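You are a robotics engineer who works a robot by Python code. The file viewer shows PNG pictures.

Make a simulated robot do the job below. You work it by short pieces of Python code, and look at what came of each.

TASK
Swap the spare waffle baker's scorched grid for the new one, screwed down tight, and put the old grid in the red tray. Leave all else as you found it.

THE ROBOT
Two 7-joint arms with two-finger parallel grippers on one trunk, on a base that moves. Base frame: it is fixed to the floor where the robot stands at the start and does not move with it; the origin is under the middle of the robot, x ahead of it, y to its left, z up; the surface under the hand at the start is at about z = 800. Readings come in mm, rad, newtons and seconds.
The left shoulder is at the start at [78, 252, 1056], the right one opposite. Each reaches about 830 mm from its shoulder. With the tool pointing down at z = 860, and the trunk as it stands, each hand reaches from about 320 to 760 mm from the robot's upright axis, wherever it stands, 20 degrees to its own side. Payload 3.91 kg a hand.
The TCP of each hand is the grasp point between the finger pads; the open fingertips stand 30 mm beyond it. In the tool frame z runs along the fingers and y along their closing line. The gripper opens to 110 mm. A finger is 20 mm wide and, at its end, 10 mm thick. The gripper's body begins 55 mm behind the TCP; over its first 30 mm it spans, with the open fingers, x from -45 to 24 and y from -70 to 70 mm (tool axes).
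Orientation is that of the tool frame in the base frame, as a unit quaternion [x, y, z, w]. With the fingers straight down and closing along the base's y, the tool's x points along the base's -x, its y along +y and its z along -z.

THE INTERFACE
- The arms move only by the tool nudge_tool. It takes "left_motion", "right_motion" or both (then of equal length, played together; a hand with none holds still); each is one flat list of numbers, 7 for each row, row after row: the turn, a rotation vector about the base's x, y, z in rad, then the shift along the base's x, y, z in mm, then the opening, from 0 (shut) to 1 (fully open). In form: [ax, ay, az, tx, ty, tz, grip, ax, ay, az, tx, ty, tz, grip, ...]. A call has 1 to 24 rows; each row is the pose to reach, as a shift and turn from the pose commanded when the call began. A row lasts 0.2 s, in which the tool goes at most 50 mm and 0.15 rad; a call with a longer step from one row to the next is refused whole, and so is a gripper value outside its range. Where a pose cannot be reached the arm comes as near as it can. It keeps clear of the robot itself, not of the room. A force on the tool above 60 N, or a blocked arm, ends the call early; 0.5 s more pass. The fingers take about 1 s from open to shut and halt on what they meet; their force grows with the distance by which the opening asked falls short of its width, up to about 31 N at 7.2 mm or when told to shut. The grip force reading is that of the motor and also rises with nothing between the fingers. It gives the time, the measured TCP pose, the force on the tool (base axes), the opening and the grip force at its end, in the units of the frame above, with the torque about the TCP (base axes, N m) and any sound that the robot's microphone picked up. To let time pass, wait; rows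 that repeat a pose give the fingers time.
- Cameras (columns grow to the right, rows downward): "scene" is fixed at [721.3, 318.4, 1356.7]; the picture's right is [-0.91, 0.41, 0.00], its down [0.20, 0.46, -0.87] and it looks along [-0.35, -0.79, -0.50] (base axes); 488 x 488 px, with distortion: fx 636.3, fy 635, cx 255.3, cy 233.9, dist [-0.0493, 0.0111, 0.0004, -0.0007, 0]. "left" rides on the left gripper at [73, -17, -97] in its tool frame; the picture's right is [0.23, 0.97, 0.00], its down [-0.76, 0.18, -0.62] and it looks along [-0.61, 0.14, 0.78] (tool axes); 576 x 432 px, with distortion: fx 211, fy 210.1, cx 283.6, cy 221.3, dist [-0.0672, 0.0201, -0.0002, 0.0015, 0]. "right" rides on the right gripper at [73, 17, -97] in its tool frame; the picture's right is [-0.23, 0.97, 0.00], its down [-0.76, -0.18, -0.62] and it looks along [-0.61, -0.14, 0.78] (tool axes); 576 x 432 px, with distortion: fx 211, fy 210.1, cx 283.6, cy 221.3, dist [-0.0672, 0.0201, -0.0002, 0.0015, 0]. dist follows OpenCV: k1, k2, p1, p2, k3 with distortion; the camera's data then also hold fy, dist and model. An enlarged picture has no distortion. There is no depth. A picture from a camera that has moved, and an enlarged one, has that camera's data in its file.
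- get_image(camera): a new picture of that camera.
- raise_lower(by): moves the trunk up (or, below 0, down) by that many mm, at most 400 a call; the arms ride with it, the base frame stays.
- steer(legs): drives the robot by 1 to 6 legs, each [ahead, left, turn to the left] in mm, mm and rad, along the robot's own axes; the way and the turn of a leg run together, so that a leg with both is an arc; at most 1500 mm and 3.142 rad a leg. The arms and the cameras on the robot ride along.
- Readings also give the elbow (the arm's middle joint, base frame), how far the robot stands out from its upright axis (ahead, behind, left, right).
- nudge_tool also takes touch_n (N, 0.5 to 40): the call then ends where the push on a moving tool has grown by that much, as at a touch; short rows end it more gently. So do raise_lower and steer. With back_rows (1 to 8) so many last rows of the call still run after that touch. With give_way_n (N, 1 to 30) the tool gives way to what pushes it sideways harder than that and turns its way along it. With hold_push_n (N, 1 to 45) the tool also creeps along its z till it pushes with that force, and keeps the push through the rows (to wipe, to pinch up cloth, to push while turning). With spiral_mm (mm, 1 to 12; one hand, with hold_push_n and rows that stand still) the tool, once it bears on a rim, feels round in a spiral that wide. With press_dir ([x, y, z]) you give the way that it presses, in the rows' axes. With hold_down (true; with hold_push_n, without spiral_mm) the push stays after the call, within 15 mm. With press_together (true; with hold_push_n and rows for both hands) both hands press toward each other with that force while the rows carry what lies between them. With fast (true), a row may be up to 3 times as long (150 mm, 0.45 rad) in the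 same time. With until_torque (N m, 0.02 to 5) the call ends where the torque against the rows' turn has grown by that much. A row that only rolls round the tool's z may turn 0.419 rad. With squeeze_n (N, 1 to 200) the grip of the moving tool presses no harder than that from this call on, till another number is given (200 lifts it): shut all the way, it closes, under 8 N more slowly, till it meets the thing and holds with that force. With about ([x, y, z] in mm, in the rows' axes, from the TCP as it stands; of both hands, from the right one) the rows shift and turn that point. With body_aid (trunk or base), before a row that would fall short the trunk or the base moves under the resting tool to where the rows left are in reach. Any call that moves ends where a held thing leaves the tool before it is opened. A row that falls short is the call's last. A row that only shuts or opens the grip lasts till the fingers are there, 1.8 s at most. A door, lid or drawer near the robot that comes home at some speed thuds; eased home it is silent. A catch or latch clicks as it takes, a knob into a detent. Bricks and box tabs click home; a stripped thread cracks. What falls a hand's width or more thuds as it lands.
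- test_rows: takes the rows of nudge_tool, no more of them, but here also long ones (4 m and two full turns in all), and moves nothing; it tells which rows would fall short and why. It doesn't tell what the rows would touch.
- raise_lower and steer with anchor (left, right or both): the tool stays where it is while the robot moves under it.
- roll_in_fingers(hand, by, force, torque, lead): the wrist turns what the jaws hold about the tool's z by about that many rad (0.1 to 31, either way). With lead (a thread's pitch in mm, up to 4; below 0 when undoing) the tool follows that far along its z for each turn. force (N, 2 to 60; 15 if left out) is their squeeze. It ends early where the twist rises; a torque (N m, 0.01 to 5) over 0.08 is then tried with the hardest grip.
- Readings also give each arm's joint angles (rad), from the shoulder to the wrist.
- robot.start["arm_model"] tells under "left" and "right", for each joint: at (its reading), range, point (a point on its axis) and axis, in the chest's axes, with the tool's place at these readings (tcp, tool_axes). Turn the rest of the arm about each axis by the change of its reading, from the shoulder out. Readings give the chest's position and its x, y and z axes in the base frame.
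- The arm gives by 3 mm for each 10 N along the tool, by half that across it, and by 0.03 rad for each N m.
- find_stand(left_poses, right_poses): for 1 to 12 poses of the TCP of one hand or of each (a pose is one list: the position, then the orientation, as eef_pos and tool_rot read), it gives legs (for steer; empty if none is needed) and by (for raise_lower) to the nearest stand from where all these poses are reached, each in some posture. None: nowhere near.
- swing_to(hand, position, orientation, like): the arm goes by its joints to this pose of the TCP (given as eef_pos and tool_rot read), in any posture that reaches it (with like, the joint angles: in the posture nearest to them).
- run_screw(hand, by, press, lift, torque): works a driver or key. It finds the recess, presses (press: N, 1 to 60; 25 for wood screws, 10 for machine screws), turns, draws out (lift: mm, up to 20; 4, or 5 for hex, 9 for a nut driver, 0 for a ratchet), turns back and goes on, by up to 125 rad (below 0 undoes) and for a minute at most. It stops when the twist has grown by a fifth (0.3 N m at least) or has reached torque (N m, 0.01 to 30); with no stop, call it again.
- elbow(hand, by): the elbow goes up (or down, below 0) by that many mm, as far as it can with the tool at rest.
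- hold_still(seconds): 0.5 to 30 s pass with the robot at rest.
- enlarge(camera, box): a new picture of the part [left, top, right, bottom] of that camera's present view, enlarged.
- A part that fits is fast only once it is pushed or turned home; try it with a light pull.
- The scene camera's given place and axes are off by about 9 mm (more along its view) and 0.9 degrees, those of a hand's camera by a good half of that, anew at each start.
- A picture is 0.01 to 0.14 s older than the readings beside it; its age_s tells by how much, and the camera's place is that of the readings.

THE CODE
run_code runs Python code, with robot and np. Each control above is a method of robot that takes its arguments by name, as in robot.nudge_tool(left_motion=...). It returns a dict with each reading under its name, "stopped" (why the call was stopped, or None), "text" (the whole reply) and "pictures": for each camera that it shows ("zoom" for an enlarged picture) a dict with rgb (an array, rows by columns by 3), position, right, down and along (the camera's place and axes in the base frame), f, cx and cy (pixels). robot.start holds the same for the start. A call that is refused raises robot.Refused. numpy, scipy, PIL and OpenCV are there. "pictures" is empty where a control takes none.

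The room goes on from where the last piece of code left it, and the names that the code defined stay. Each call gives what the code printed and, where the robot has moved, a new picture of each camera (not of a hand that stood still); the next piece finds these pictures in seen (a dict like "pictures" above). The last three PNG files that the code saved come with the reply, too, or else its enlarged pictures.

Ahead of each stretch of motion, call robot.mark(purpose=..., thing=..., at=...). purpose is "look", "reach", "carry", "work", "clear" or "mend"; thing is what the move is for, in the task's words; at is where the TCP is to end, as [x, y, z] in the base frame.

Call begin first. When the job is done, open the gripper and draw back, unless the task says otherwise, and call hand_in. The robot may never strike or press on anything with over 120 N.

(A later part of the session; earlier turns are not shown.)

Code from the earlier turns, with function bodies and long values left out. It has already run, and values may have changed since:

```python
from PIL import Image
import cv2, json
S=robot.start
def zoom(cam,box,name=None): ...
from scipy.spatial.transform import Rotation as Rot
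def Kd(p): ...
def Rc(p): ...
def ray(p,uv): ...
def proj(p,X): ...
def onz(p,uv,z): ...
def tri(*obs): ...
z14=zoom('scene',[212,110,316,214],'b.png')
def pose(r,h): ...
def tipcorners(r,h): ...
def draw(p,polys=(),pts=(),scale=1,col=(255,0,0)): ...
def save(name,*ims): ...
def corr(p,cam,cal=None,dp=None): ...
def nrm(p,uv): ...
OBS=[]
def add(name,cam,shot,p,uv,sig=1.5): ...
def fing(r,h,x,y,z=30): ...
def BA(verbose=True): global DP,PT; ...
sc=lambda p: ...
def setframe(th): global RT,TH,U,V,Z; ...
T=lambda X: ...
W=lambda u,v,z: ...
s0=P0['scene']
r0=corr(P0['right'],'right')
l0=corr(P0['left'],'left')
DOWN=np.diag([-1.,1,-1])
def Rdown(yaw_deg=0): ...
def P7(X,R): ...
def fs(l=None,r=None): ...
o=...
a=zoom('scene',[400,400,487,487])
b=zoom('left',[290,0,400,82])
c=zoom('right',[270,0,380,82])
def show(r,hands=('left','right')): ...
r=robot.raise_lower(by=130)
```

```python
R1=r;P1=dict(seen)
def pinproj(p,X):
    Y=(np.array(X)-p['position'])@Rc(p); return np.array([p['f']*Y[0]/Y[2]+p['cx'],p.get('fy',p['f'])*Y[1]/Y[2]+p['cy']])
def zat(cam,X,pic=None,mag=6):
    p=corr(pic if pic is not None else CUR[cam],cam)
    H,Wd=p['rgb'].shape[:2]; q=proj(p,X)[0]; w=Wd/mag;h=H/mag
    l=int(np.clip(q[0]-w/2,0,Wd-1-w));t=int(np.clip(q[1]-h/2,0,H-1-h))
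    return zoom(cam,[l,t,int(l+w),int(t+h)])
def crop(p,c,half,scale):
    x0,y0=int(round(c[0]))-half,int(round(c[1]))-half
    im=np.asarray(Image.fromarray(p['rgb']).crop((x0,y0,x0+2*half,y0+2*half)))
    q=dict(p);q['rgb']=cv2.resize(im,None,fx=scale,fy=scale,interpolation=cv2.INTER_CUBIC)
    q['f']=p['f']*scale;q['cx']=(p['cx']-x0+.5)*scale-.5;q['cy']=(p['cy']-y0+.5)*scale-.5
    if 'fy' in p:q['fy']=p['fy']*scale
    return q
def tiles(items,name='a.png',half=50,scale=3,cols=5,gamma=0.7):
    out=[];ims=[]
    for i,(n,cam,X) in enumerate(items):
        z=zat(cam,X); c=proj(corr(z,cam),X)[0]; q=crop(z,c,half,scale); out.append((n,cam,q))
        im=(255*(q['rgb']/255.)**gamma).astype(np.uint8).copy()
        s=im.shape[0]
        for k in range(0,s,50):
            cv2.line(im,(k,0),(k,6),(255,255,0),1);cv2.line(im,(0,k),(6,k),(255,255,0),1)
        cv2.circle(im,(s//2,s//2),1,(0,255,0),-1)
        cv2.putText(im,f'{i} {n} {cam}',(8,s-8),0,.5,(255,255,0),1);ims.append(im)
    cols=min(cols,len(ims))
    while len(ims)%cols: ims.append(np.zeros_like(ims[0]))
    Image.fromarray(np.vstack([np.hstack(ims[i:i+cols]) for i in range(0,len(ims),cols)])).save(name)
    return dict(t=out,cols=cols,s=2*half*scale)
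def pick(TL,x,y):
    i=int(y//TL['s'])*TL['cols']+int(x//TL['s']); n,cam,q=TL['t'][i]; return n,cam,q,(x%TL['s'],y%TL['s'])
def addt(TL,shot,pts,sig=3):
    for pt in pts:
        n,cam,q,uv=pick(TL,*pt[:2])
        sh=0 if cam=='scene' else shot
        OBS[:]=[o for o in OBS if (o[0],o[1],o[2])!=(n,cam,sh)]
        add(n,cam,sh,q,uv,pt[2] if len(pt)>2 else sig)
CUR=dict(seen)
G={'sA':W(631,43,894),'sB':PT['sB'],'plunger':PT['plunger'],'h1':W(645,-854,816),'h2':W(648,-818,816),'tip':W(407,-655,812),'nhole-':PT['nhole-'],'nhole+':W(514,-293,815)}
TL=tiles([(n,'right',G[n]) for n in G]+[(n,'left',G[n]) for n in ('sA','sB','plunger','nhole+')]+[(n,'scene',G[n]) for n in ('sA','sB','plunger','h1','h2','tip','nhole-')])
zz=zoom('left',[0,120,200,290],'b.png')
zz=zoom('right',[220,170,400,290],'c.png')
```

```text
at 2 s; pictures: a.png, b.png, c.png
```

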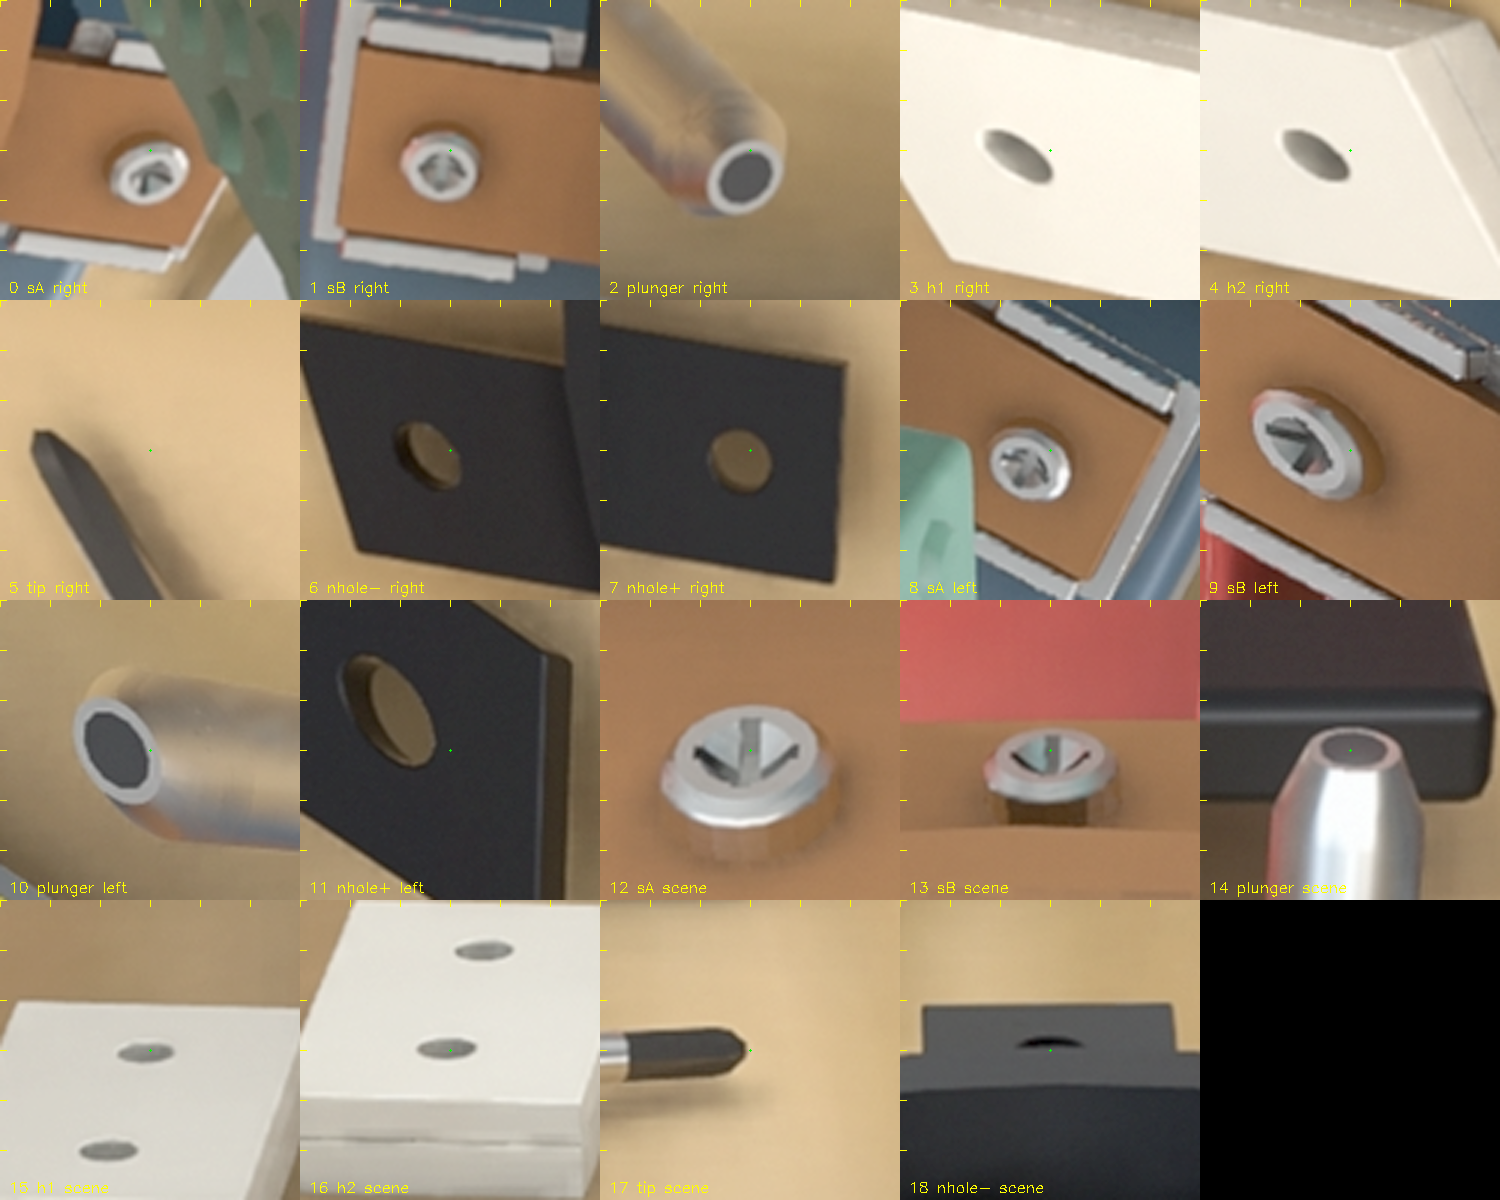

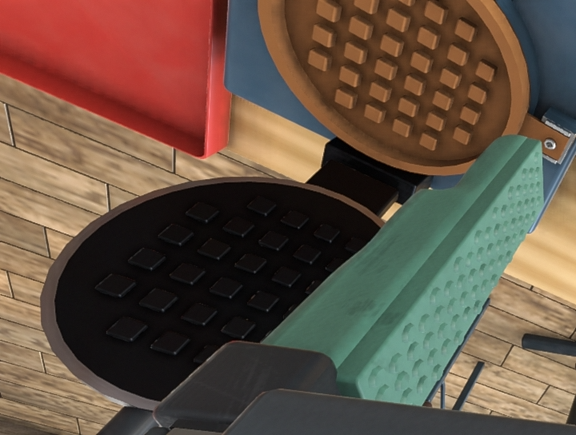

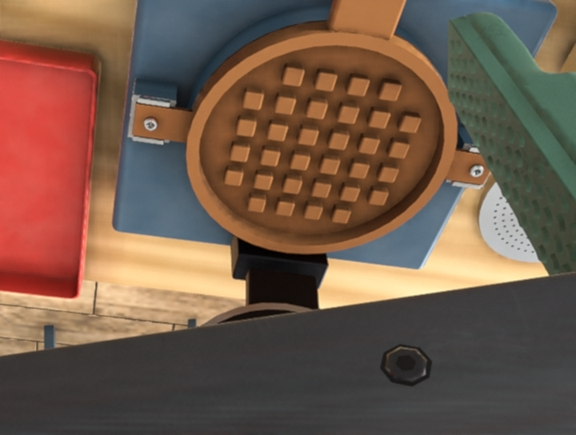

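```python
addt(TL,1,[(151,177),(440,170),(746,177),(1017,157),(1316,155),(42,432,5),(427,456),(739,461),(1025,468),(1298,444),(117,751),(386,711),(747,752),(1050,753),(1353,749),(146,1053),(447,1049),(747,1049,5),(1050,1049,5)])
OBS[:]=[o for o in OBS if o[0]!='base--']
BA()
for n in PT: print(n,T(PT[n]))
AM=S['arm_model']
def fk(h,q,ch):
    m=AM[h];R=np.eye(3);t=np.zeros(3);pts=[];axs=[]
    for i in range(7):
        p=R@np.array(m['point'][i])+t;a=R@np.array(m['axis'][i]);a/=np.linalg.norm(a)
        pts.append(p);axs.append(a)
        Q=Rot.from_rotvec(a*(q[i]-m['at'][i])).as_matrix();R=Q@R;t=Q@(t-p)+p
    c,C=ch
    return c+C@(R@np.array(m['tcp'])+t),C@R@np.array(m['tool_axes']).T,c+np.array(pts)@C.T,np.array(axs)@C.T
def chest(r): return np.array(r['chest position'],float),np.array(r['chest axes'],float).T
for h in ('left','right'):
    for rr in (S,R1):
        t,R,pts,_=fk(h,rr[h+'_joint angles'],chest(rr));print(h,t,rr[h+'_eef_pos'],Rot.from_matrix(R).as_quat(),pts[3],rr[h+'_elbow'])
def ikstep(h,q,ch,X,Rg,it=40):
    q=np.array(q,float);rg=np.array(AM[h]['range']);mid=rg.mean(1);hw=(rg[:,1]-rg[:,0])/2
    for k in range(it):
        t,R,pts,axs=fk(h,q,ch)
        e=np.concatenate([(X-t)/300,Rot.from_matrix(Rg@R.T).as_rotvec()])
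        J=np.vstack([np.cross(axs,t-pts).T/300,axs.T])
        Ji=J.T@np.linalg.inv(J@J.T+1e-4*np.eye(6))
        s=(q-mid)/hw; g=-np.sign(s)*np.clip(np.abs(s)-0.75,0,1)*0.3
        dq=Ji@e+(np.eye(7)-Ji@J)@g*(k<it-8)
        dq*=min(1,0.2/max(1e-9,np.abs(dq).max()))
        q=np.clip(q+dq,rg[:,0],rg[:,1])
        if np.abs(dq).max()<1e-4:break
    t,R,pts,axs=fk(h,q,ch)
    return q,np.linalg.norm(X-t),np.linalg.norm(Rot.from_matrix(Rg@R.T).as_rotvec()),pts
def simpath(h,q,ch,way,verbose=True):
    t,R,_,_=fk(h,q,ch)
    for name,X,Rg in way:
        rv=Rot.from_matrix(Rg@R.T).as_rotvec();n=int(max(np.linalg.norm(X-t)/50,np.linalg.norm(rv)/.2))+1;worst=0
        for k in range(1,n+1):
            q,e,a,pts=ikstep(h,q,ch,t+(X-t)*k/n,Rot.from_rotvec(rv*k/n).as_matrix()@R,20);worst=max(worst,e+a*200)
        if verbose:print(f'{name:8s} err {e:.0f} {a:.2f} worst {worst:.0f} q',q.round(2),'elb',T(pts[3]).round(),'wr',T(pts[5]).round())
        t,R=X,Rg
    return q
def chest_at(u,v,hd,r=R1):
    c,C=chest(r);Q=Rot.from_euler('z',hd,degrees=True).as_matrix();return W(u,v,0)+Q@c,Q@C
def Raxes(x,z):
    z=np.array(z,float);z/=np.linalg.norm(z);x=np.array(x,float);x-=z*(x@z);x/=np.linalg.norm(x);return np.array([x,np.cross(z,x),z]).T
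for st in [(170,-185,-8),(150,-190,0),(200,-160,-22.4)]:
    ch=chest_at(*st);print(st,'shoulders',T(fk('left',R1['left_joint angles'],ch)[2][1]),T(fk('right',R1['right_joint angles'],ch)[2][1]))
    simpath('right',R1['right_joint angles'],ch,[('pick',W(513,-642,833),Rdown(7)),('up',W(513,-620,950),Rdown(7)),('hand',W(540,-300,1030),Raxes(-Z,V)),('sB',W(631,-210,921),Rdown(0)),('h1',W(645,-854,847),Rdown(0)),('sA',W(631,43,921),Rdown(0)),('tab',W(515,-84,920),Rdown(0)),('tray',W(670,-420,845),Rdown(0)),('ntab',W(397,-418,845),Rdown(0))])
    simpath('left',R1['left_joint angles'],ch,[('hand',W(540,-282,1080),Rdown(0)),('sB',W(631,-210,1055),Rdown(0)),('sA',W(631,43,1055),Rdown(0))])
```

```text
scene [-0.743 -0.611 -0.204] [  2.385   3.792 -12.004] +- [0.155 0.168 0.23 ] [2.195 2.044 2.913]
left [ 0.567 -0.281  0.548] [-1.502 -6.038 10.007] +- [0.26  0.189 0.152] [1.256 1.344 1.17 ]
right [-0.304  0.195 -0.239] [-0.589 -2.81  -7.327] +- [0.245 0.201 0.147] [1.272 1.322 1.159]
big [('left0-11', 'left', 0, 2.4)] rms 0.7513050536275494
h1 [  268.916 -1041.026   812.728] [2.582 6.106 3.539]
h2 [  285.235 -1008.969   812.839] [2.437 5.625 3.374]
nhole+ [ 362.175 -466.822  815.374] [1.468 1.635 2.631]
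nhole- [ 265.783 -701.698  814.351] [1.804 2.795 2.355]
ntab+ [ 198.625 -508.533  829.236] [2.29  3.13  2.881]
ntab- [ 181.237 -548.67   826.016] [2.597 3.768 3.229]
plunger [ 380.766 -234.443 1000.188] [0.803 0.916 0.779]
sA [ 600.852 -199.784  894.569] [1.328 1.26  1.523]
sB [ 503.941 -435.343  893.952] [1.17  1.361 1.396]
tab+ [ 434.284 -244.61   901.689] [1.626 2.733 2.649]
tab- [ 416.879 -286.433  897.838] [1.399 1.497 1.65 ]
tip [ 119.376 -774.059  804.809] [2.616 4.176 3.138]
('left', 0) [-0.055  0.007 -0.047] [ 0.25  -0.599 -0.094]
('left', 1) [0.053 0.015 0.021] [-0.213  0.524 -0.352]
('right', 0) [-0.023 -0.037 -0.023] [ 0.002 -0.13   0.719]
('right', 1) [0.021 0.023 0.037] [-0.3    0.168 -0.551]
h1 [ 645.33  -860.     812.728]
h2 [ 648.201 -824.144  812.839]
nhole+ [ 512.74  -293.585  815.374]
nhole- [ 513.125 -547.47   814.351]
ntab+ [ 377.424 -394.472  829.236]
ntab- [ 376.644 -438.207  826.016]
plunger [ 441.375  -71.655 1000.188]
sA [631.647  44.258 894.569]
sB [ 631.813 -210.458  893.952]
tab+ [494.729 -60.66  901.689]
tab- [ 494.575 -105.96   897.838]
tip [ 405.339 -670.163  804.809]
left [ 429.255  -43.316 1120.496] [429.9, -42.4, 1120.0] [ 0.     1.     0.    -0.001] [ 390.08   229.724 1172.229] [390.8, 227.1, 1169.5]
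left [ 433.38   -41.963 1248.632] [432.0, -43.3, 1248.0] [-0.001  1.     0.    -0.001] [ 363.815  225.59  1301.665] [362.3, 227.1, 1300.5]
right [ 330.008 -357.954 1074.425] [331.6, -357.3, 1073.5] [-0.  1.  0.  0.] [ 109.398 -559.054 1185.341] [108.2, -561.0, 1184.5]
right [ 332.904 -356.724 1202.421] [332.5, -357.2, 1202.4] [-0.001  1.     0.    -0.001] [  92.141 -543.697 1346.27 ] [88.6, -543.9, 1347.0]
(170, -185, -8) shoulders [ 155.541   72.186 1190.306] [ 280.929 -415.967 1190.206]
pick     err 0 0.00 worst 0 q [-0.76  1.03  0.76  2.13 -1.99  1.34 -2.85] elb [ 230. -735. 1105.] wr [ 513. -642. 1023.]
up       err 0 0.00 worst 0 q [-0.77  1.02  1.13  2.31 -1.78  1.67 -2.78] elb [ 229. -737. 1116.] wr [ 513. -620. 1140.]
hand     err 13 0.96 worst 204 q [ 0.48 -0.25  0.7   2.3  -1.46  2.01 -3.  ] elb [ 325. -340.  868.] wr [ 542. -490. 1027.]
sB       err 0 0.00 worst 174 q [ 1.46  0.6  -1.24  1.93 -1.92  1.75 -1.66] elb [ 577. -510. 1066.] wr [ 631. -210. 1111.]
h1       err 0 0.50 worst 100 q [ 1.31  1.54 -1.51  1.01 -1.26  1.1  -3.  ] elb [ 395. -729. 1169.] wr [ 645. -854. 1037.]
sA       err 0 0.00 worst 59 q [ 1.76 -0.15 -1.56  1.06 -1.74  1.52 -1.67] elb [ 570. -259. 1133.] wr [ 631.   43. 1111.]
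tab      err 0 0.00 worst 0 q [ 1.76  0.22 -1.65  1.93 -1.77  1.52 -1.17] elb [ 608. -378. 1131.] wr [ 515.  -84. 1110.]
tray     err 0 0.00 worst 0 q [ 1.71  1.14 -1.77  1.91 -1.81  1.22 -2.07] elb [ 508. -657. 1147.] wr [ 670. -420. 1035.]
ntab     err 91 0.23 worst 137 q [ 1.38  1.43 -1.97  2.51 -2.5   1.32 -1.43] elb [ 417. -717. 1141.] wr [ 439. -448.  992.]
hand     err 0 0.00 worst 0 q [ 2.27 -0.31 -1.63  1.4   1.92 -1.47  1.43] elb [ 470.   18. 1290.] wr [ 540. -282. 1270.]
sB       err 0 0.00 worst 0 q [ 2.16 -0.19 -1.68  1.24  1.83 -1.5   1.16] elb [ 482.   60. 1258.] wr [ 631. -210. 1245.]
sA       err 0 0.00 worst 0 q [ 2.17  0.47 -1.73  1.65  1.78 -1.51  0.91] elb [ 419.  267. 1258.] wr [ 631.   43. 1245.]
(150, -190, 0) shoulders [  99.888   62.671 1190.306] [ 291.994 -403.281 1190.206]
pick     err 0 0.00 worst 5 q [-0.81  0.83  0.87  2.12 -2.01  1.39 -2.93] elb [ 221. -715. 1092.] wr [ 513. -642. 1023.]
up       err 0 0.00 worst 0 q [-0.84  0.84  1.24  2.31 -1.79  1.69 -2.84] elb [ 223. -720. 1109.] wr [ 513. -620. 1140.]
hand     err 28 0.93 worst 215 q [ 0.55 -0.24  0.92  2.29 -1.39  2.01 -3.  ] elb [ 342. -322.  870.] wr [ 549. -492. 1024.]
sB       err 0 0.00 worst 172 q [ 1.35  0.75 -1.1   1.99 -1.93  1.78 -1.65] elb [ 580. -510. 1058.] wr [ 631. -210. 1111.]
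h1       err 0 0.57 worst 114 q [ 1.69  1.68 -1.99  0.98 -1.13  1.04 -3.  ] elb [ 409. -716. 1180.] wr [ 645. -854. 1037.]
sA       err 0 0.00 worst 67 q [ 1.85  0.03 -1.69  1.18 -1.6   1.42 -1.6 ] elb [ 592. -260. 1158.] wr [ 631.   43. 1111.]
tab      err 0 0.00 worst 0 q [ 1.87  0.37 -1.76  2.   -1.71  1.41 -1.11] elb [ 623. -368. 1165.] wr [ 515.  -84. 1110.]
tray     err 0 0.00 worst 0 q [ 1.82  1.31 -1.93  1.95 -1.79  1.15 -2.06] elb [ 514. -652. 1167.] wr [ 670. -420. 1035.]
ntab     err 105 0.26 worst 156 q [ 1.34  1.59 -2.01  2.51 -2.57  1.24 -1.39] elb [ 428. -708. 1168.] wr [ 442. -456.  989.]
hand     err 36 0.07 worst 49 q [ 2.27 -0.4  -1.62  1.19  1.92 -1.5   1.25] elb [ 418.   23. 1285.] wr [ 559. -251. 1280.]
sB       err 10 0.02 worst 29 q [ 2.14 -0.4  -1.66  0.93  1.82 -1.54  0.94] elb [ 427.   27. 1246.] wr [ 635. -201. 1247.]
sA       err 0 0.00 worst 0 q [ 2.15  0.22 -1.72  1.37  1.79 -1.51  0.73] elb [ 383.  227. 1256.] wr [ 631.   43. 1245.]
(200, -160, -22.4) shoulders [ 249.955   92.702 1190.306] [ 250.005 -411.298 1190.206]
pick     err 0 0.00 worst 0 q [-0.37  1.44  0.26  2.04 -1.89  1.2  -2.8 ] elb [ 247. -742. 1143.] wr [ 513. -642. 1023.]
up       err 0 0.00 worst 0 q [-0.46  1.36  0.75  2.22 -1.74  1.58 -2.76] elb [ 229. -741. 1141.] wr [ 513. -620. 1140.]
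hand     err 1 0.98 worst 197 q [ 0.48 -0.2   0.41  2.21 -1.49  2.01 -3.  ] elb [ 314. -356.  867.] wr [ 540. -490. 1029.]
sB       err 0 0.00 worst 176 q [ 1.57  0.38 -1.39  1.83 -1.89  1.7  -1.74] elb [ 551. -507. 1081.] wr [ 631. -210. 1111.]
h1       err 0 0.55 worst 110 q [ 1.49  1.19 -1.44  0.8  -1.49  1.26 -3.  ] elb [ 388. -709. 1129.] wr [ 645. -854. 1037.]
sA       err 8 0.01 worst 67 q [ 1.74 -0.4  -1.59  0.94 -1.75  1.51 -1.78] elb [ 539. -254. 1133.] wr [ 636.   38. 1110.]
tab      err 0 0.00 worst 0 q [ 1.77  0.01 -1.67  1.87 -1.76  1.52 -1.27] elb [ 578. -385. 1131.] wr [ 515.  -84. 1110.]
tray     err 0 0.00 worst 0 q [ 1.74  0.86 -1.78  1.79 -1.78  1.25 -2.16] elb [ 484. -644. 1137.] wr [ 670. -420. 1035.]
ntab     err 58 0.15 worst 88 q [ 1.5   1.24 -1.97  2.51 -2.37  1.36 -1.6 ] elb [ 367. -717. 1122.] wr [ 427. -437. 1007.]
hand     err 0 0.00 worst 0 q [ 2.29 -0.12 -1.65  1.64  1.92 -1.43  1.72] elb [ 558.   25. 1302.] wr [ 540. -282. 1270.]
sB       err 0 0.00 worst 0 q [ 2.22  0.08 -1.73  1.6   1.85 -1.44  1.47] elb [ 572.   91. 1278.] wr [ 631. -210. 1245.]
sA       err 0 0.00 worst 0 q [ 2.27  0.82 -1.8   2.03  1.78 -1.48  1.18] elb [ 487.  315. 1266.] wr [ 631.   43. 1245.]
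at 2 s; pictures: none, as the robot has not moved
```

```python
print('toes',onz(corr(CUR['left'],'left'),(343,10),30),onz(corr(CUR['right'],'right'),(319,9),30),onz(corr(CUR['right'],'right'),(336,5),30))
def lean(R,deg): return Rot.from_rotvec(V*np.radians(deg)).as_matrix()@R   # + : wrist goes away from the robot
def dirn(a): return U*np.cos(np.radians(a))+V*np.sin(np.radians(a))
st=(175,-175,-13);ch=chest_at(*st)
print(T(fk('left',R1['left_joint angles'],ch)[2][1]),T(fk('right',R1['right_joint angles'],ch)[2][1]))
for yaw,sx in ((8,-1),(188,1)):
    way=[('mid',W(480,-560,1100),Rdown((yaw+10)/2)),('pre',W(513,-650,950),Rdown(yaw)),('pick',W(513,-650,833),Rdown(yaw)),('up',W(513,-640,900),Rdown(yaw))]
    q=simpath('right',R1['right_joint angles'],ch,way)
    for a in (0,30,60,90):
        for pos in ((600,-310,1040),):
            simpath('right',q,ch,[(f'h{a}',W(*pos),Raxes(sx*Z,dirn(a)))])
simpath('right',q,ch,[('sB',W(631,-210,921),Rdown(90)),('h1',W(645,-858,847),Rdown(90)),('sA',W(631,43,921),Rdown(90)),('tab',W(515,-84,920),lean(Rdown(0),20)),('tray',W(670,-420,845),lean(Rdown(0),20)),('ntab',W(405,-418,845),lean(Rdown(0),20))])
simpath('right',q,ch,[('sA',W(631,43,921),Rdown(90)),('tab',W(515,-84,920),lean(Rdown(180),0)),('tray',W(670,-420,845),lean(Rdown(180),0)),('ntab',W(400,-418,845),lean(Rdown(180),0))])
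for yaw in (-30,-90,-120):
    simpath('left',R1['left_joint angles'],ch,[('hand',W(610,-295,1090),Rdown(yaw)),('sB',W(631,-210,1055),Rdown(yaw)),('sA',W(631,43,1055),Rdown(yaw))])
```

```text
toes [102.59  159.966  30.   ] [ 109.539 -149.603   30.   ] [112.992 -75.694  30.   ]
[ 183.011   82.468 1190.306] [ 265.377 -414.756 1190.206]
mid      err 8 0.04 worst 30 q [-0.41  1.3   1.31  2.44 -1.29  2.01 -2.44] elb [ 283. -745. 1141.] wr [ 480. -560. 1290.]
pre      err 0 0.00 worst 0 q [-0.76  1.13  1.1   2.2  -1.76  1.63 -2.89] elb [ 218. -739. 1127.] wr [ 513. -650. 1140.]
pick     err 0 0.00 worst 0 q [-0.73  1.19  0.69  2.07 -1.94  1.28 -2.87] elb [ 235. -740. 1121.] wr [ 513. -650. 1023.]
up       err 0 0.00 worst 0 q [-0.71  1.14  0.9   2.18 -1.86  1.51 -2.86] elb [ 222. -738. 1118.] wr [ 513. -640. 1090.]
h0       err 137 0.74 worst 370 q [ 1.79  0.7  -2.19  2.51 -2.86  2.01 -1.11] elb [ 558. -566. 1132.] wr [ 428. -307. 1024.]
h30      err 49 0.11 worst 136 q [-0.    0.39 -0.06  2.51 -2.86  0.6  -3.  ] elb [ 204. -550.  891.] wr [ 450. -409. 1013.]
h60      err 0 0.00 worst 14 q [ 0.18  1.24 -0.27  2.4  -2.57 -0.06 -2.7 ] elb [ 324. -722. 1073.] wr [ 505. -475. 1040.]
h90      err 0 0.99 worst 197 q [ 0.61 -0.09  0.53  2.08 -1.5   1.96 -3.  ] elb [ 367. -383.  874.] wr [ 600. -500. 1039.]
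mid      err 71 0.94 worst 259 q [ 0.42  1.19  0.64  2.33 -1.17  2.01 -3.  ] elb [ 346. -721. 1085.] wr [ 508. -571. 1300.]
pre      err 8 3.04 worst 616 q [-0.76  1.07  1.14  2.25 -1.78  1.57 -3.  ] elb [ 200. -735. 1121.] wr [ 495. -647. 1146.]
pick     err 65 3.09 worst 683 q [-1.15  1.24  1.12  2.06 -1.7   0.98 -3.  ] elb [ 239. -747. 1173.] wr [ 518. -671. 1064.]
up       err 0 0.00 worst 0 q [-0.74  1.14  0.91  2.18 -1.86  1.5   0.28] elb [ 222. -739. 1121.] wr [ 513. -640. 1090.]
h0       err 146 0.79 worst 379 q [ 1.71  0.74 -2.12  2.51 -2.86  2.01  1.95] elb [ 548. -577. 1116.] wr [ 428. -308. 1024.]
h30      err 48 0.10 worst 133 q [-0.    0.14  0.03  2.51 -2.6   0.7  -0.28] elb [ 183. -475.  872.] wr [ 449. -406. 1012.]
h60      err 0 0.00 worst 0 q [ 0.08  0.89 -0.    2.4  -1.48  0.36 -0.75] elb [ 278. -675.  981.] wr [ 505. -475. 1040.]
h90      err 0 0.00 worst 0 q [ 0.39  0.8  -0.05  2.08 -0.92  1.03 -1.18] elb [ 339. -643.  957.] wr [ 600. -500. 1040.]
sB       err 30 0.02 worst 35 q [-1.08  2.57  1.17  1.89 -1.57  1.22  3.  ] elb [ 581. -523. 1216.] wr [ 645. -239. 1112.]
h1       err 0 0.00 worst 9 q [-0.91  1.87  0.36  0.89 -0.81  0.97  1.05] elb [ 426. -707. 1195.] wr [ 645. -858. 1037.]
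sA       err 324 0.29 worst 381 q [-1.15  2.57  1.39  1.57 -1.6   1.38  3.  ] elb [ 582. -521. 1201.] wr [ 735. -257. 1155.]
tab      err 214 0.93 worst 452 q [-0.43  2.57  0.35  2.11  0.6   0.31  3.  ] elb [ 513. -549. 1370.] wr [ 628. -375. 1142.]
tray     err 84 0.27 worst 347 q [-0.78  2.57 -0.02  1.63 -0.1   0.68  3.  ] elb [ 558. -551. 1277.] wr [ 689. -540.  998.]
ntab     err 17 0.38 worst 126 q [-0.72  2.57 -0.06  2.48  0.49 -0.1   2.63] elb [ 552. -553. 1293.] wr [ 460. -455. 1015.]
sA       err 324 0.29 worst 381 q [-1.15  2.57  1.39  1.57 -1.6   1.38  3.  ] elb [ 582. -521. 1201.] wr [ 735. -257. 1155.]
tab      err 165 0.41 worst 390 q [-1.15  2.57  1.34  2.03 -1.69  1.36  2.04] elb [ 582. -521. 1199.] wr [ 598. -219. 1138.]
tray     err 0 0.00 worst 179 q [-0.89  2.32  0.62  1.85 -1.53  0.83  1.07] elb [ 535. -605. 1241.] wr [ 670. -420. 1035.]
ntab     err 80 0.18 worst 117 q [-0.89  2.17  0.26  2.51 -2.52  1.02  2.05] elb [ 500. -651. 1223.] wr [ 444. -437. 1008.]
hand     err 0 0.00 worst 0 q [ 2.25 -0.35 -1.66  1.1   1.92 -1.54  0.74] elb [ 491.  -10. 1281.] wr [ 610. -295. 1280.]
sB       err 0 0.00 worst 0 q [ 2.18 -0.1  -1.7   1.35  1.85 -1.47  0.73] elb [ 508.   72. 1266.] wr [ 631. -210. 1245.]
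sA       err 0 0.00 worst 0 q [ 2.21  0.58 -1.77  1.77  1.79 -1.49  0.47] elb [ 439.  284. 1264.] wr [ 631.   43. 1245.]
hand     err 0 0.00 worst 0 q [ 2.25 -0.35 -1.66  1.1   1.92 -1.53 -0.31] elb [ 491.  -10. 1281.] wr [ 610. -295. 1280.]
sB       err 0 0.00 worst 0 q [ 2.19 -0.1  -1.71  1.35  1.85 -1.47 -0.32] elb [ 508.   72. 1267.] wr [ 631. -210. 1245.]
sA       err 0 0.00 worst 0 q [ 2.21  0.58 -1.77  1.77  1.79 -1.48 -0.58] elb [ 439.  284. 1266.] wr [ 631.   43. 1245.]
hand     err 0 0.00 worst 0 q [ 2.25 -0.35 -1.66  1.1   1.92 -1.53 -0.83] elb [ 491.  -10. 1281.] wr [ 610. -295. 1280.]
sB       err 0 0.00 worst 0 q [ 2.18 -0.1  -1.71  1.35  1.85 -1.47 -0.84] elb [ 508.   72. 1267.] wr [ 631. -210. 1245.]
sA       err 0 0.00 worst 0 q [ 2.21  0.58 -1.77  1.77  1.79 -1.49 -1.1 ] elb [ 439.  284. 1265.] wr [ 631.   43. 1245.]
at 2 s; pictures: none, as the robot has not moved
```

```python
def leg(cur,goalxy,goalhd):
    th=goalhd-cur[2];d=Rot.from_euler('z',-cur[2]).as_matrix()[:2,:2]@(np.array(goalxy[:2])-np.array(cur[:2]))
    if abs(th)>1e-4: d=np.linalg.solve(np.array([[np.sin(th),-(1-np.cos(th))],[1-np.cos(th),np.sin(th)]])/th,d)
    return [float(d[0]),float(d[1]),float(th)]
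g=W(175,-172,0);hd=np.radians(-14)
robot.mark(purpose='reach',thing='screwdriver',at=[float(a) for a in g+Rot.from_euler('z',hd).apply(R1['right_eef_pos'])])
r=robot.steer(legs=[leg([0,0,0],g,hd)]);print(r['text']);show(r);R2=r
print(T([*r['robot x, y, heading'][:2],0]))
```

```text
t: 5.3
left_eef_pos: [504.3, -368.6, 1249.0]
left_tool_rot: [0.117, 0.993, 0.0, 0.001]
left_force: [-0.2, 0.0, 0.2]
left_ft_torque: [-0.02, -0.05, 0.02]
left_grip_width: 109.9
left_grip_force: 0.0
left_joint angles: [2.244, 0.002, -1.183, 1.314, 1.798, -2.012, 1.426]
left_elbow: [501.4, -93.9, 1302.6]
right_eef_pos: [335.4, -652.4, 1202.9]
right_tool_rot: [0.116, 0.993, 0.0, 0.0]
right_force: [-0.1, 0.3, -0.2]
right_ft_torque: [0.03, -0.01, 0.0]
right_grip_width: 109.7
right_grip_force: 0.0
right_joint angles: [0.264, 2.023, 0.555, 2.128, -0.958, 1.669, -2.403]
right_elbow: [58.0, -778.5, 1348.2]
trunk travel left (down, up): [-448.0, 66.0]
robot x, y, heading: [93.1, -228.4, -0.233]
stands out: [478.0, 280.0, 316.0, 624.0]
chest position: [125.8, -235.2, 1196.3]
chest axes: [[0.9087, -0.2173, -0.3564], [0.2325, 0.9726, -0.0002], [0.3467, -0.0826, 0.9343]]
t 5.3 stopped None
left uvz [ 606.7 -148.6 1249. ] x [-0.988 -0.156 -0.002] z [ 0.002  0.001 -1.   ] F [-0.2 -0.1  0.2] M [ 0.   -0.05  0.02] w 109.9 gf 0.0 
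   q [2.244, 0.002, -1.183, 1.314, 1.798, -2.012, 1.426] elb [ 499.  104. 1303.]
right uvz [ 558.7 -475.4 1202.9] x [-0.987 -0.158  0.   ] z [ 0.  0. -1.] F [-0.2  0.2 -0.2] M [0.03 0.   0.  ] w 109.7 gf 0.0 
   q [0.264, 2.023, 0.555, 2.128, -0.958, 1.669, -2.403] elb [ 350. -698. 1348.]
[ 173.112 -175.689    0.   ]
at 5 s; pictures: scene, right, left
```

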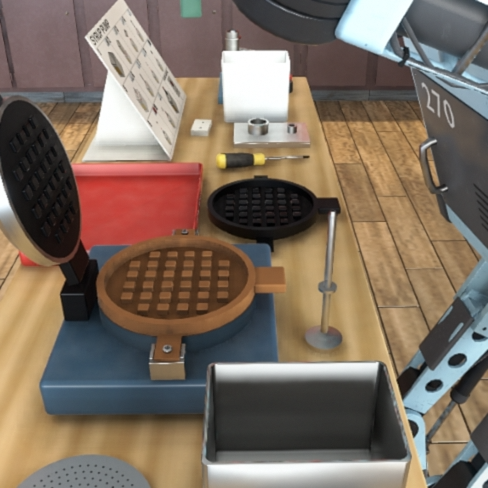

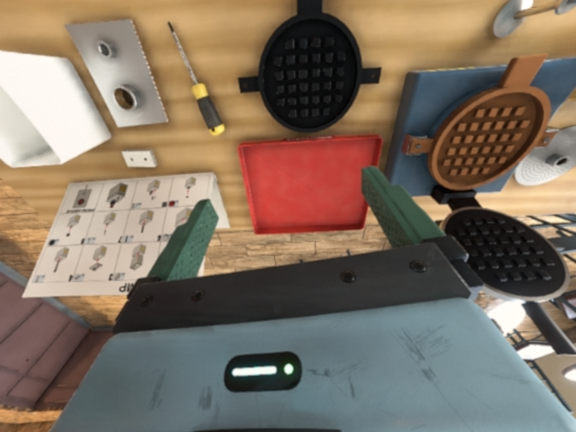

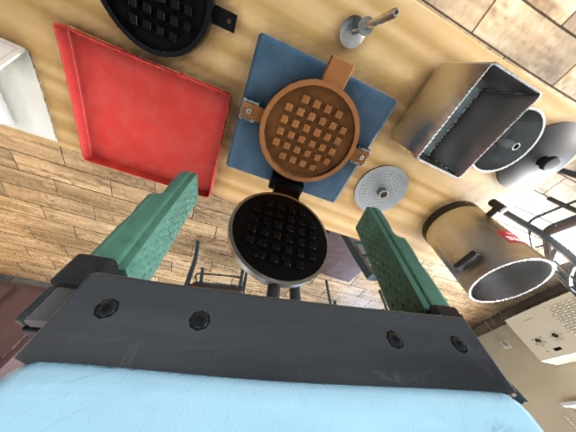

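```python
CUR=dict(seen);P2=dict(seen)
ns=['sA','sB','h1','h2','tip','nhole-','nhole+']
TL=tiles([(n,'right',PT[n]) for n in ns]+[(n,'left',PT[n]) for n in ('sA','sB','plunger','nhole+')],cols=4)
zd=zoom('right',[115,15,280,140],'b.png')
zh=zoom('right',[160,70,256,142]);zg=zoom('right',[228,0,404,132])
save('c.png',zh['rgb'],(255*(zg['rgb']/255.)**.55).astype(np.uint8)[:zh['rgb'].shape[0]] if zg['rgb'].shape[0]>=zh['rgb'].shape[0] else cv2.copyMakeBorder((255*(zg['rgb']/255.)**.55).astype(np.uint8),0,zh['rgb'].shape[0]-zg['rgb'].shape[0],0,0,0))
```

```text
at 5 s; pictures: a.png, b.png, c.png
```

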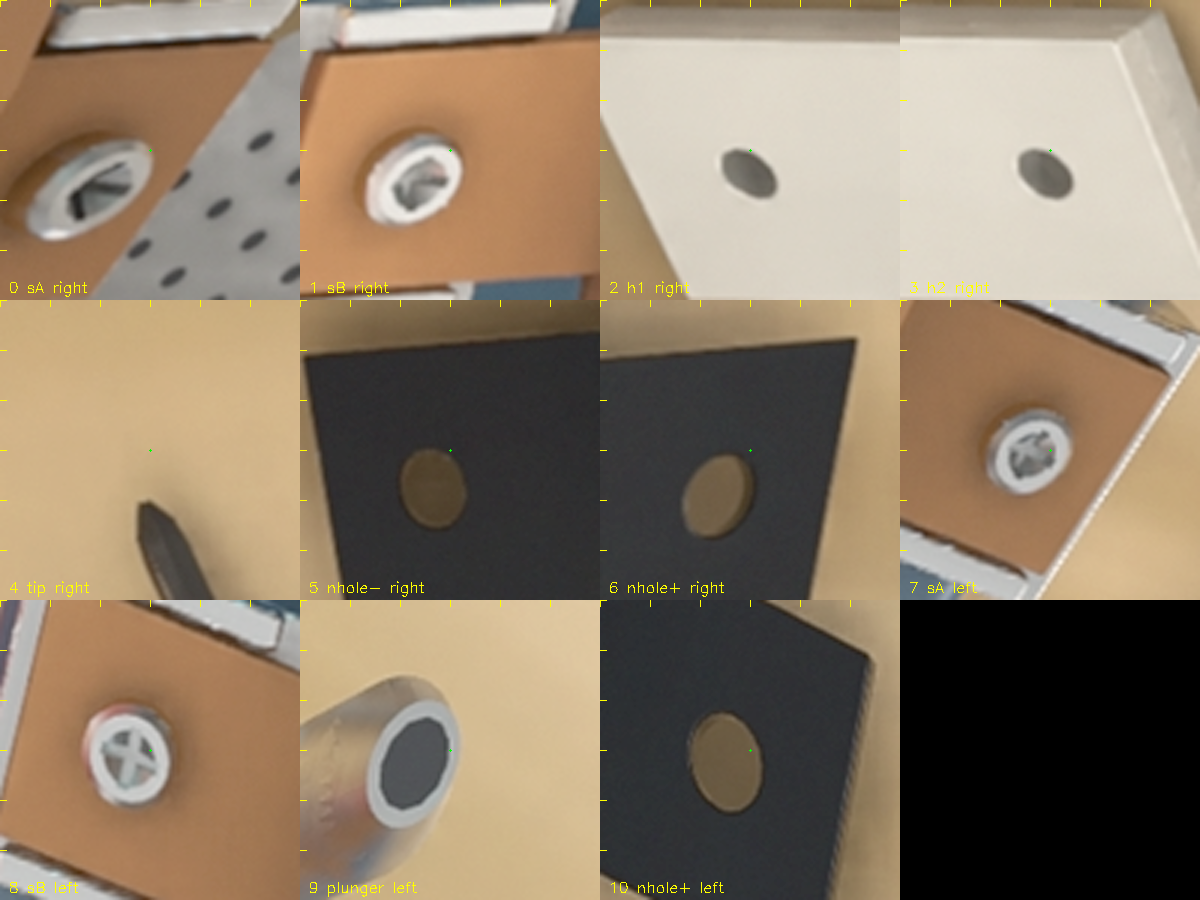

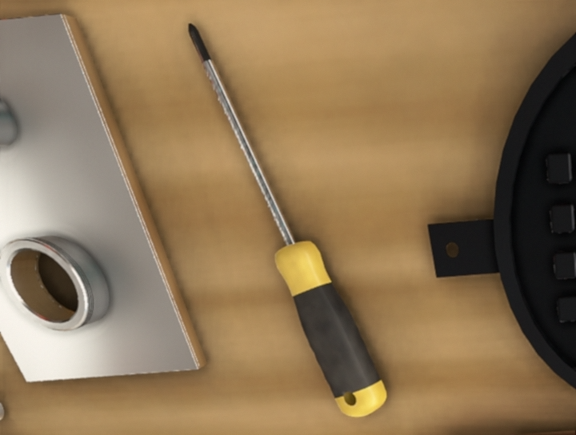

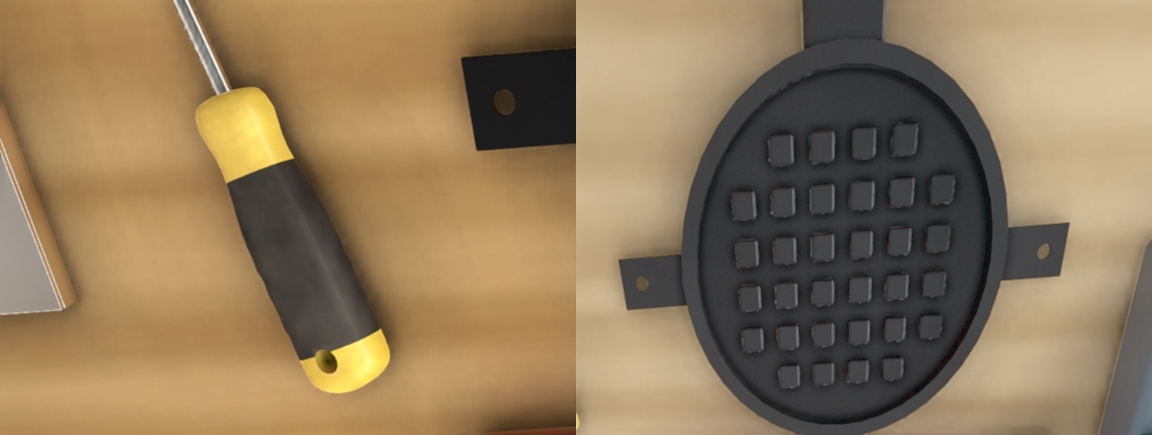

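```python
addt(TL,2,[(100,192),(420,183),(749,173),(1045,173),(145,503,5),(433,488),(719,495),(1031,455),(129,758),(414,763),(725,762)])
add('neck','right',2,zh,(222,90),3);add('neck','scene',0,z14,(247,229),2)
add('band','right',2,zd,(207,60),1.5);add('band','scene',0,z14,(427,220),1.5)
add('butt','right',2,zh,(354,388),5);add('butt','scene',0,z14,(20,240),3)
BA()
for n in PT: print(n,T(PT[n]))
d=PT['butt']-PT['tip'];print(np.linalg.norm(d),T(d/np.linalg.norm(d)),np.linalg.norm(PT['neck']-PT['tip']))
zc=corr(zh,'right')
for a,b in [((196,118),(270,100)),((228,183),(293,158)),((255,262),(340,235)),((301,360),(383,330))]:
    A,B=onz(zc,a,814),onz(zc,b,814);print(T(A),T(B),np.linalg.norm(A-B))
```

```text
scene [-0.754 -0.615 -0.315] [  2.371   4.024 -14.053] +- [0.14  0.144 0.188] [1.89  1.894 2.461]
left [ 0.662 -0.209  0.577] [-1.1   -5.707  9.69 ] +- [0.225 0.142 0.124] [1.073 1.191 1.062]
right [-0.099  0.254 -0.297] [-1.331 -2.451 -8.18 ] +- [0.205 0.141 0.121] [1.091 1.209 1.047]
big [('left0-11', 'left', 0, 2.4)] rms 0.7174579013628647
band [ 132.761 -779.124  804.279] [1.954 2.258 2.337]
butt [ 319.399 -811.306  814.538] [2.108 3.223 2.807]
h1 [  268.613 -1044.524   810.993] [1.997 3.067 2.651]
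h2 [  284.929 -1012.465   811.052] [1.931 2.823 2.531]
neck [ 217.327 -792.883  809.227] [1.911 2.373 2.387]
nhole+ [ 361.685 -468.343  813.178] [1.303 1.078 1.486]
nhole- [ 264.858 -704.6    812.436] [1.52  1.48  1.776]
ntab+ [ 197.539 -510.048  828.107] [2.188 2.937 2.742]
ntab- [ 180.07  -550.448  824.809] [2.479 3.533 3.065]
plunger [ 380.449 -234.717  999.777] [0.774 0.802 0.745]
sA [ 601.085 -199.752  893.408] [1.211 1.043 1.249]
sB [ 504.053 -436.225  892.718] [1.127 1.011 1.155]
tab+ [ 434.052 -244.683  900.921] [1.599 2.683 2.617]
tab- [ 416.558 -286.722  896.953] [1.367 1.385 1.587]
tip [ 117.969 -777.149  803.245] [1.833 1.961 2.245]
('left', 0) [-0.067  0.009 -0.051] [ 0.331 -0.764 -0.255]
('left', 1) [ 0.037 -0.002  0.027] [-0.096  0.195 -0.13 ]
('left', 2) [ 0.033  0.012 -0.001] [-0.077  0.526 -0.049]
('right', 0) [-0.043 -0.047 -0.038] [ 0.46  -0.248  0.299]
('right', 1) [ 0.018 -0.023  0.019] [ 0.147 -0.349 -0.283]
('right', 2) [0.039 0.058 0.037] [-0.781  0.839  0.161]
band [ 419.645 -669.745  804.279]
butt [ 604.464 -628.376  814.538]
h1 [ 646.382 -863.35   810.993]
h2 [ 649.251 -827.492  811.052]
neck [ 503.073 -650.24   809.227]
nhole+ [ 512.866 -295.177  813.178]
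nhole- [ 513.376 -550.506  812.436]
ntab+ [ 376.998 -396.287  828.107]
ntab- [ 376.243 -440.295  824.809]
plunger [441.186 -72.029 999.777]
sA [631.85   44.375 893.408]
sB [ 632.252 -211.23   892.718]
tab+ [494.542 -60.817 900.921]
tab- [ 494.388 -106.35   896.953]
tip [ 405.216 -673.556  803.245]
204.61741312768817 [0.974 0.221 0.055] 100.77364259008709
[ 512.417 -661.125  814.   ] [ 508.903 -633.257  814.   ] 28.089269388277312
[ 532.766 -656.397  814.   ] [ 526.627 -630.347  814.   ] 26.762912053300173
[ 558.92  -654.758  814.   ] [ 552.076 -620.076  814.   ] 35.351172790146194
[ 594.6   -647.567  814.   ] [ 585.782 -612.189  814.   ] 36.46100439211194
at 5 s; pictures: none, as the robot has not moved
```

```python
CAMOFF={'left':np.array([73,-17,-97.]),'right':np.array([73,17,-97.])}
def est(r,h):
    t,R=pose(r,h);ts=[t]
    p=r.get('pictures',{}).get(h)
    if p is not None: ts.append(np.array(p['position'])-R@CAMOFF[h])
    return np.mean(ts,0),R
CMD={};GR={'left':1.,'right':1.}
def resync(r,h): CMD[h]=est(r,h)
R2['pictures']=P2
for h in ('left','right'): resync(R2,h);print(h,CMD[h][0],R2[h+'_eef_pos'],fk(h,R2[h+'_joint angles'],chest(R2))[0])
from scipy.ndimage import gaussian_filter1d
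def dense(h,way,step,ang,blend):
    t,R=CMD[h];g=GR[h];Ps=[t];Qs=[Rot.from_matrix(R).as_quat()];Gs=[g]
    for w in way:
        X=t if w[0] is None else np.array(w[0],float);Rg=R if len(w)<2 or w[1] is None else w[1];gg=g if len(w)<3 or w[2] is None else w[2]
        rv=Rot.from_matrix(Rg@R.T).as_rotvec();n=max(2,int(40*max(np.linalg.norm(X-t)/step,np.linalg.norm(rv)/ang,abs(gg-g)/0.25)))
        for k in range(1,n+1):
            Ps.append(t+(X-t)*k/n);q=Rot.from_matrix(Rot.from_rotvec(rv*k/n).as_matrix()@R).as_quat();Qs.append(q if q@Qs[-1]>0 else -q);Gs.append(g+(gg-g)*k/n)
        t,R,g=X,Rg,gg
    A=np.hstack([Ps,Qs,np.array(Gs)[:,None]])
    if blend and len(way)>1:
        m=min(len(A)-1,int(blend*40*4));B=np.vstack([2*A[0]-A[m:0:-1],A,2*A[-1]-A[-2:-m-2:-1]])
        B=gaussian_filter1d(B,blend*40,axis=0,mode='nearest')[m:m+len(A)];B[0]=A[0];B[-1]=A[-1];A=B
    return A
def plan(step=45,ang=0.14,blend=0.5,**hands):
    D={h:dense(h,w,step,ang,blend) for h,w in hands.items()}
    L=max(len(A) for A in D.values())/40
    n=int(np.ceil(L))
    while True:
        v=np.ones(n)
        if n>=3: v[0]=.55;v[-1]=.45
        if n>=6: v[-2]=.85
        if v.sum()>=L:break
        n+=1
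    s=np.cumsum(v)/v.sum()
    return {h:[(a[:3],Rot.from_quat(a[3:7]).as_matrix(),float(np.clip(a[7],0,1))) for a in np.array([np.interp(s*(len(A)-1),np.arange(len(A)),A[:,j]) for j in range(8)]).T] for h,A in D.items()}
def rows(h,seq):
    t,R=CMD[h];o=[]
    for X,Rg,g in seq:o+=[float(a) for a in Rot.from_matrix(Rg@R.T).as_rotvec()]+[float(a) for a in X-t]+[float(g)]
    return o
def test(PL):
    n=len(next(iter(PL.values())));idx=np.unique(np.round(np.linspace(0,n-1,min(n,24))).astype(int))
    o=robot.test_rows(**{h+'_motion':rows(h,[s[i] for i in idx]) for h,s in PL.items()});print(n,'rows:',o['text']);return o
def run(PL,quiet=False,**kw):
    global LAST
    n=len(next(iter(PL.values())))
    for i in range(0,n,24):
        r=robot.nudge_tool(**{h+'_motion':rows(h,s[i:i+24]) for h,s in PL.items()},**kw);LAST=r;CUR.update(r['pictures'])
        bad=False
        for h,s in PL.items():
            e=s[i:i+24][-1];GR[h]=e[2];m=est(r,h);dv=m[0]-e[0];da=Rot.from_matrix(m[1]@e[1].T).as_rotvec()
            if r['stopped'] or np.linalg.norm(dv)>6 or np.linalg.norm(da)>.05 or 'hold_push_n' in kw or 'give_way_n' in kw: resync(r,h);bad=True
            else: CMD[h]=(e[0],e[1])
            print(h,'dev',T(dv).round(1),np.degrees(T(da)).round(2))
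        if bad: print('!!',[l for l in r['text'].split('\n') if not l.startswith(('left_','right_','chest','stands','robot x','trunk'))]);break
    if not quiet: show(r,tuple(PL))
    return r
def mark(p,thing,X): robot.mark(purpose=p,thing=thing,at=[float(a) for a in X])
dax=d/np.linalg.norm(d)
Rpick=Raxes(dax,-Z);Gp=PT['neck']+dax*12;Xpick=Gp-Rpick[:,2]*(832.5-Gp[2])
print(T(Xpick))
Xpre=Xpick-Rpick[:,2]*70
PL=plan(ang=.148,right=[(W(540,-590,1060),Rdown(101),.8),(Xpre,Rpick,.55)]);o=test(PL);print(o.keys())
```

```text
left [ 503.422 -368.828 1250.025] [504.3, -368.6, 1249.0] [ 506.062 -370.104 1248.177]
right [ 335.858 -652.884 1203.3  ] [335.4, -652.4, 1202.9] [ 335.618 -653.123 1202.853]
[ 514.758 -647.59   832.5  ]
23 rows: right hand would fall short: row 6, 7, 8, 9, 10, 11, 12, 13, 14, 15, 16, 17, 18, 19, 20, 21, 22, 23 (row 6: joint 1, 6, 7 at its end (1 is at the shoulder); short by 18.0 mm and 0.157 rad; another posture of the arm reaches the last pose; with body_aid the robot looks for a place from which the rows are in reach)
dict_keys(['stopped', 'text', 'right hand would fall short', 'pictures'])
at 5 s; pictures: scene
```

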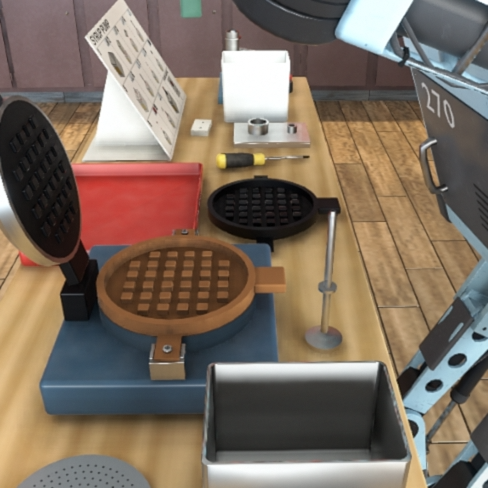

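```python
PL=plan(ang=.148,right=[(W(540,-590,1060),Rdown(-79),.8),(Xpre,Rpick,.55)]);o=test(PL)
def tlong(**hands):
    o=robot.test_rows(**{h+'_motion':rows(h,s) for h,s in hands.items()});print(o['text'])
base=[(W(540,-590,1060),Rdown(-79),.8),(Xpre,Rpick,.55),(Xpick,Rpick,.55),(Xpre,Rpick,.25)]
for a in (60,75,90):
  for pos in ((560,-270,1000),(600,-280,1020)):
    Rh=Raxes(Z,dirn(a));Gh=W(*pos);Xh=Gh-Rh[:,2]*21
    Rl=Rdown(a-90);Xl=Gh+Z*48
    L0=(*CMD['left'],1.)
    print(a,pos,end=' ');tlong(right=base+[(Xh,Rh,.25),(Xh,Rh,.25),(Xh,Rh,.25)],left=[L0]*4+[(Xl+Z*90,Rl,.55),(Xl,Rl,.55),(Xl,Rl,.3)])
ch=chest(R2)
q=simpath('right',R2['right_joint angles'],ch,[(str(i),b[0],b[1]) for i,b in enumerate(base)]+[('hand',Xh,Rh)])
for yaw in (-90,-135,-180):
    simpath('right',q,ch,[('back',Xh-V*70,Rh),('up',W(631,-330,1000),Rdown(yaw)),('sB',W(631,-210,921),Rdown(yaw)),('h1',W(646,-863,847),Rdown(yaw)),('sA',W(631,43,921),Rdown(yaw))])
```

```text
22 rows: every row is in reach
60 (560, -270, 1000) right hand would fall short: row 5 (row 5: joint 4 at its end (1 is at the shoulder); short by 142.0 mm and 0.838 rad; another posture of the arm reaches the last pose; with body_aid the robot looks for a place from which the rows are in reach)
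60 (600, -280, 1020) left hand would fall short: row 5, 6, 7 (row 5: the arm would meet the robot's body; short by 37.0 mm and 0.157 rad; the last pose is in reach with the trunk moved by 50.0 mm; with body_aid the robot looks for a place from which the rows are in reach)
75 (560, -270, 1000) every row is in reach
75 (600, -280, 1020) left hand would fall short: row 5, 6, 7 (row 5: the arm would meet the robot's body; short by 37.0 mm and 0.087 rad; the last pose is in reach with the trunk moved by 50.0 mm; with body_aid the robot looks for a place from which the rows are in reach)
90 (560, -270, 1000) every row is in reach
90 (600, -280, 1020) left hand would fall short: row 5, 6 (row 5: the arm would meet the robot's body; short by 36.0 mm and 0.035 rad; the last pose is in reach with the trunk moved by 50.0 mm; with body_aid the robot looks for a place from which the rows are in reach)
0        err 0 0.00 worst 0 q [ 0.84  2.05 -0.55  2.24 -1.25  1.29 -1.22] elb [ 271. -721. 1325.] wr [ 540. -590. 1250.]
1        err 0 0.00 worst 0 q [ 0.62  1.98 -0.93  2.16 -1.56  0.82  0.27] elb [ 302. -728. 1301.] wr [ 515. -648. 1092.]
2        err 0 0.00 worst 0 q [ 0.54  1.81 -0.97  2.06 -1.75  0.78  0.36] elb [ 322. -740. 1245.] wr [ 515. -648. 1022.]
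3        err 0 0.00 worst 0 q [ 0.61  1.98 -0.92  2.16 -1.55  0.82  0.27] elb [ 303. -728. 1302.] wr [ 515. -648. 1092.]
hand     err 0 0.00 worst 0 q [ 1.39  1.3  -1.5   2.05  0.08  0.69 -2.11] elb [ 412. -709. 1130.] wr [ 600. -491. 1020.]
back     err 0 0.00 worst 0 q [ 1.37  1.44 -1.5   1.97  0.08  0.9  -2.11] elb [ 376. -728. 1152.] wr [ 600. -561. 1020.]
up       err 0 0.00 worst 0 q [ 2.02  0.9  -1.67  2.08 -1.54  1.51 -0.25] elb [ 527. -620. 1206.] wr [ 631. -330. 1190.]
sB       err 0 0.00 worst 0 q [ 1.88  0.53 -1.74  1.87 -1.68  1.4  -0.06] elb [ 583. -510. 1167.] wr [ 631. -210. 1111.]
h1       err 0 0.00 worst 0 q [ 1.71  1.37 -1.91  0.85 -1.21  1.13 -2.01] elb [ 402. -718. 1159.] wr [ 646. -863. 1037.]
sA       err 0 0.00 worst 0 q [ 1.82 -0.26 -1.68  0.98 -1.61  1.44 -0.16] elb [ 553. -253. 1151.] wr [ 631.   43. 1111.]
back     err 0 0.00 worst 0 q [ 1.37  1.44 -1.5   1.97  0.08  0.9  -2.11] elb [ 376. -728. 1152.] wr [ 600. -561. 1020.]
up       err 0 0.00 worst 0 q [ 1.99  0.91 -1.64  2.08 -1.55  1.53  0.54] elb [ 527. -620. 1201.] wr [ 631. -330. 1190.]
sB       err 0 0.00 worst 0 q [ 1.86  0.53 -1.71  1.87 -1.69  1.42  0.72] elb [ 583. -511. 1161.] wr [ 631. -210. 1111.]
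h1       err 0 0.00 worst 0 q [ 1.68  1.37 -1.87  0.85 -1.23  1.14 -1.22] elb [ 401. -718. 1157.] wr [ 646. -863. 1037.]
sA       err 0 0.00 worst 0 q [ 1.81 -0.26 -1.66  0.98 -1.64  1.46  0.62] elb [ 553. -253. 1148.] wr [ 631.   43. 1111.]
back     err 0 0.00 worst 0 q [ 1.37  1.44 -1.5   1.97  0.08  0.9  -2.11] elb [ 376. -728. 1152.] wr [ 600. -561. 1020.]
up       err 0 0.00 worst 0 q [ 1.92  0.91 -1.55  2.08 -1.57  1.58  1.33] elb [ 527. -621. 1187.] wr [ 631. -330. 1190.]
sB       err 0 0.00 worst 0 q [ 1.81  0.54 -1.65  1.87 -1.72  1.46  1.5 ] elb [ 581. -512. 1149.] wr [ 631. -210. 1111.]
h1       err 0 0.00 worst 0 q [ 1.62  1.37 -1.78  0.85 -1.26  1.15 -0.43] elb [ 400. -719. 1155.] wr [ 646. -863. 1037.]
sA       err 0 0.00 worst 0 q [ 1.79 -0.26 -1.62  0.98 -1.68  1.48  1.41] elb [ 552. -254. 1142.] wr [ 631.   43. 1111.]
at 5 s; pictures: scene
```

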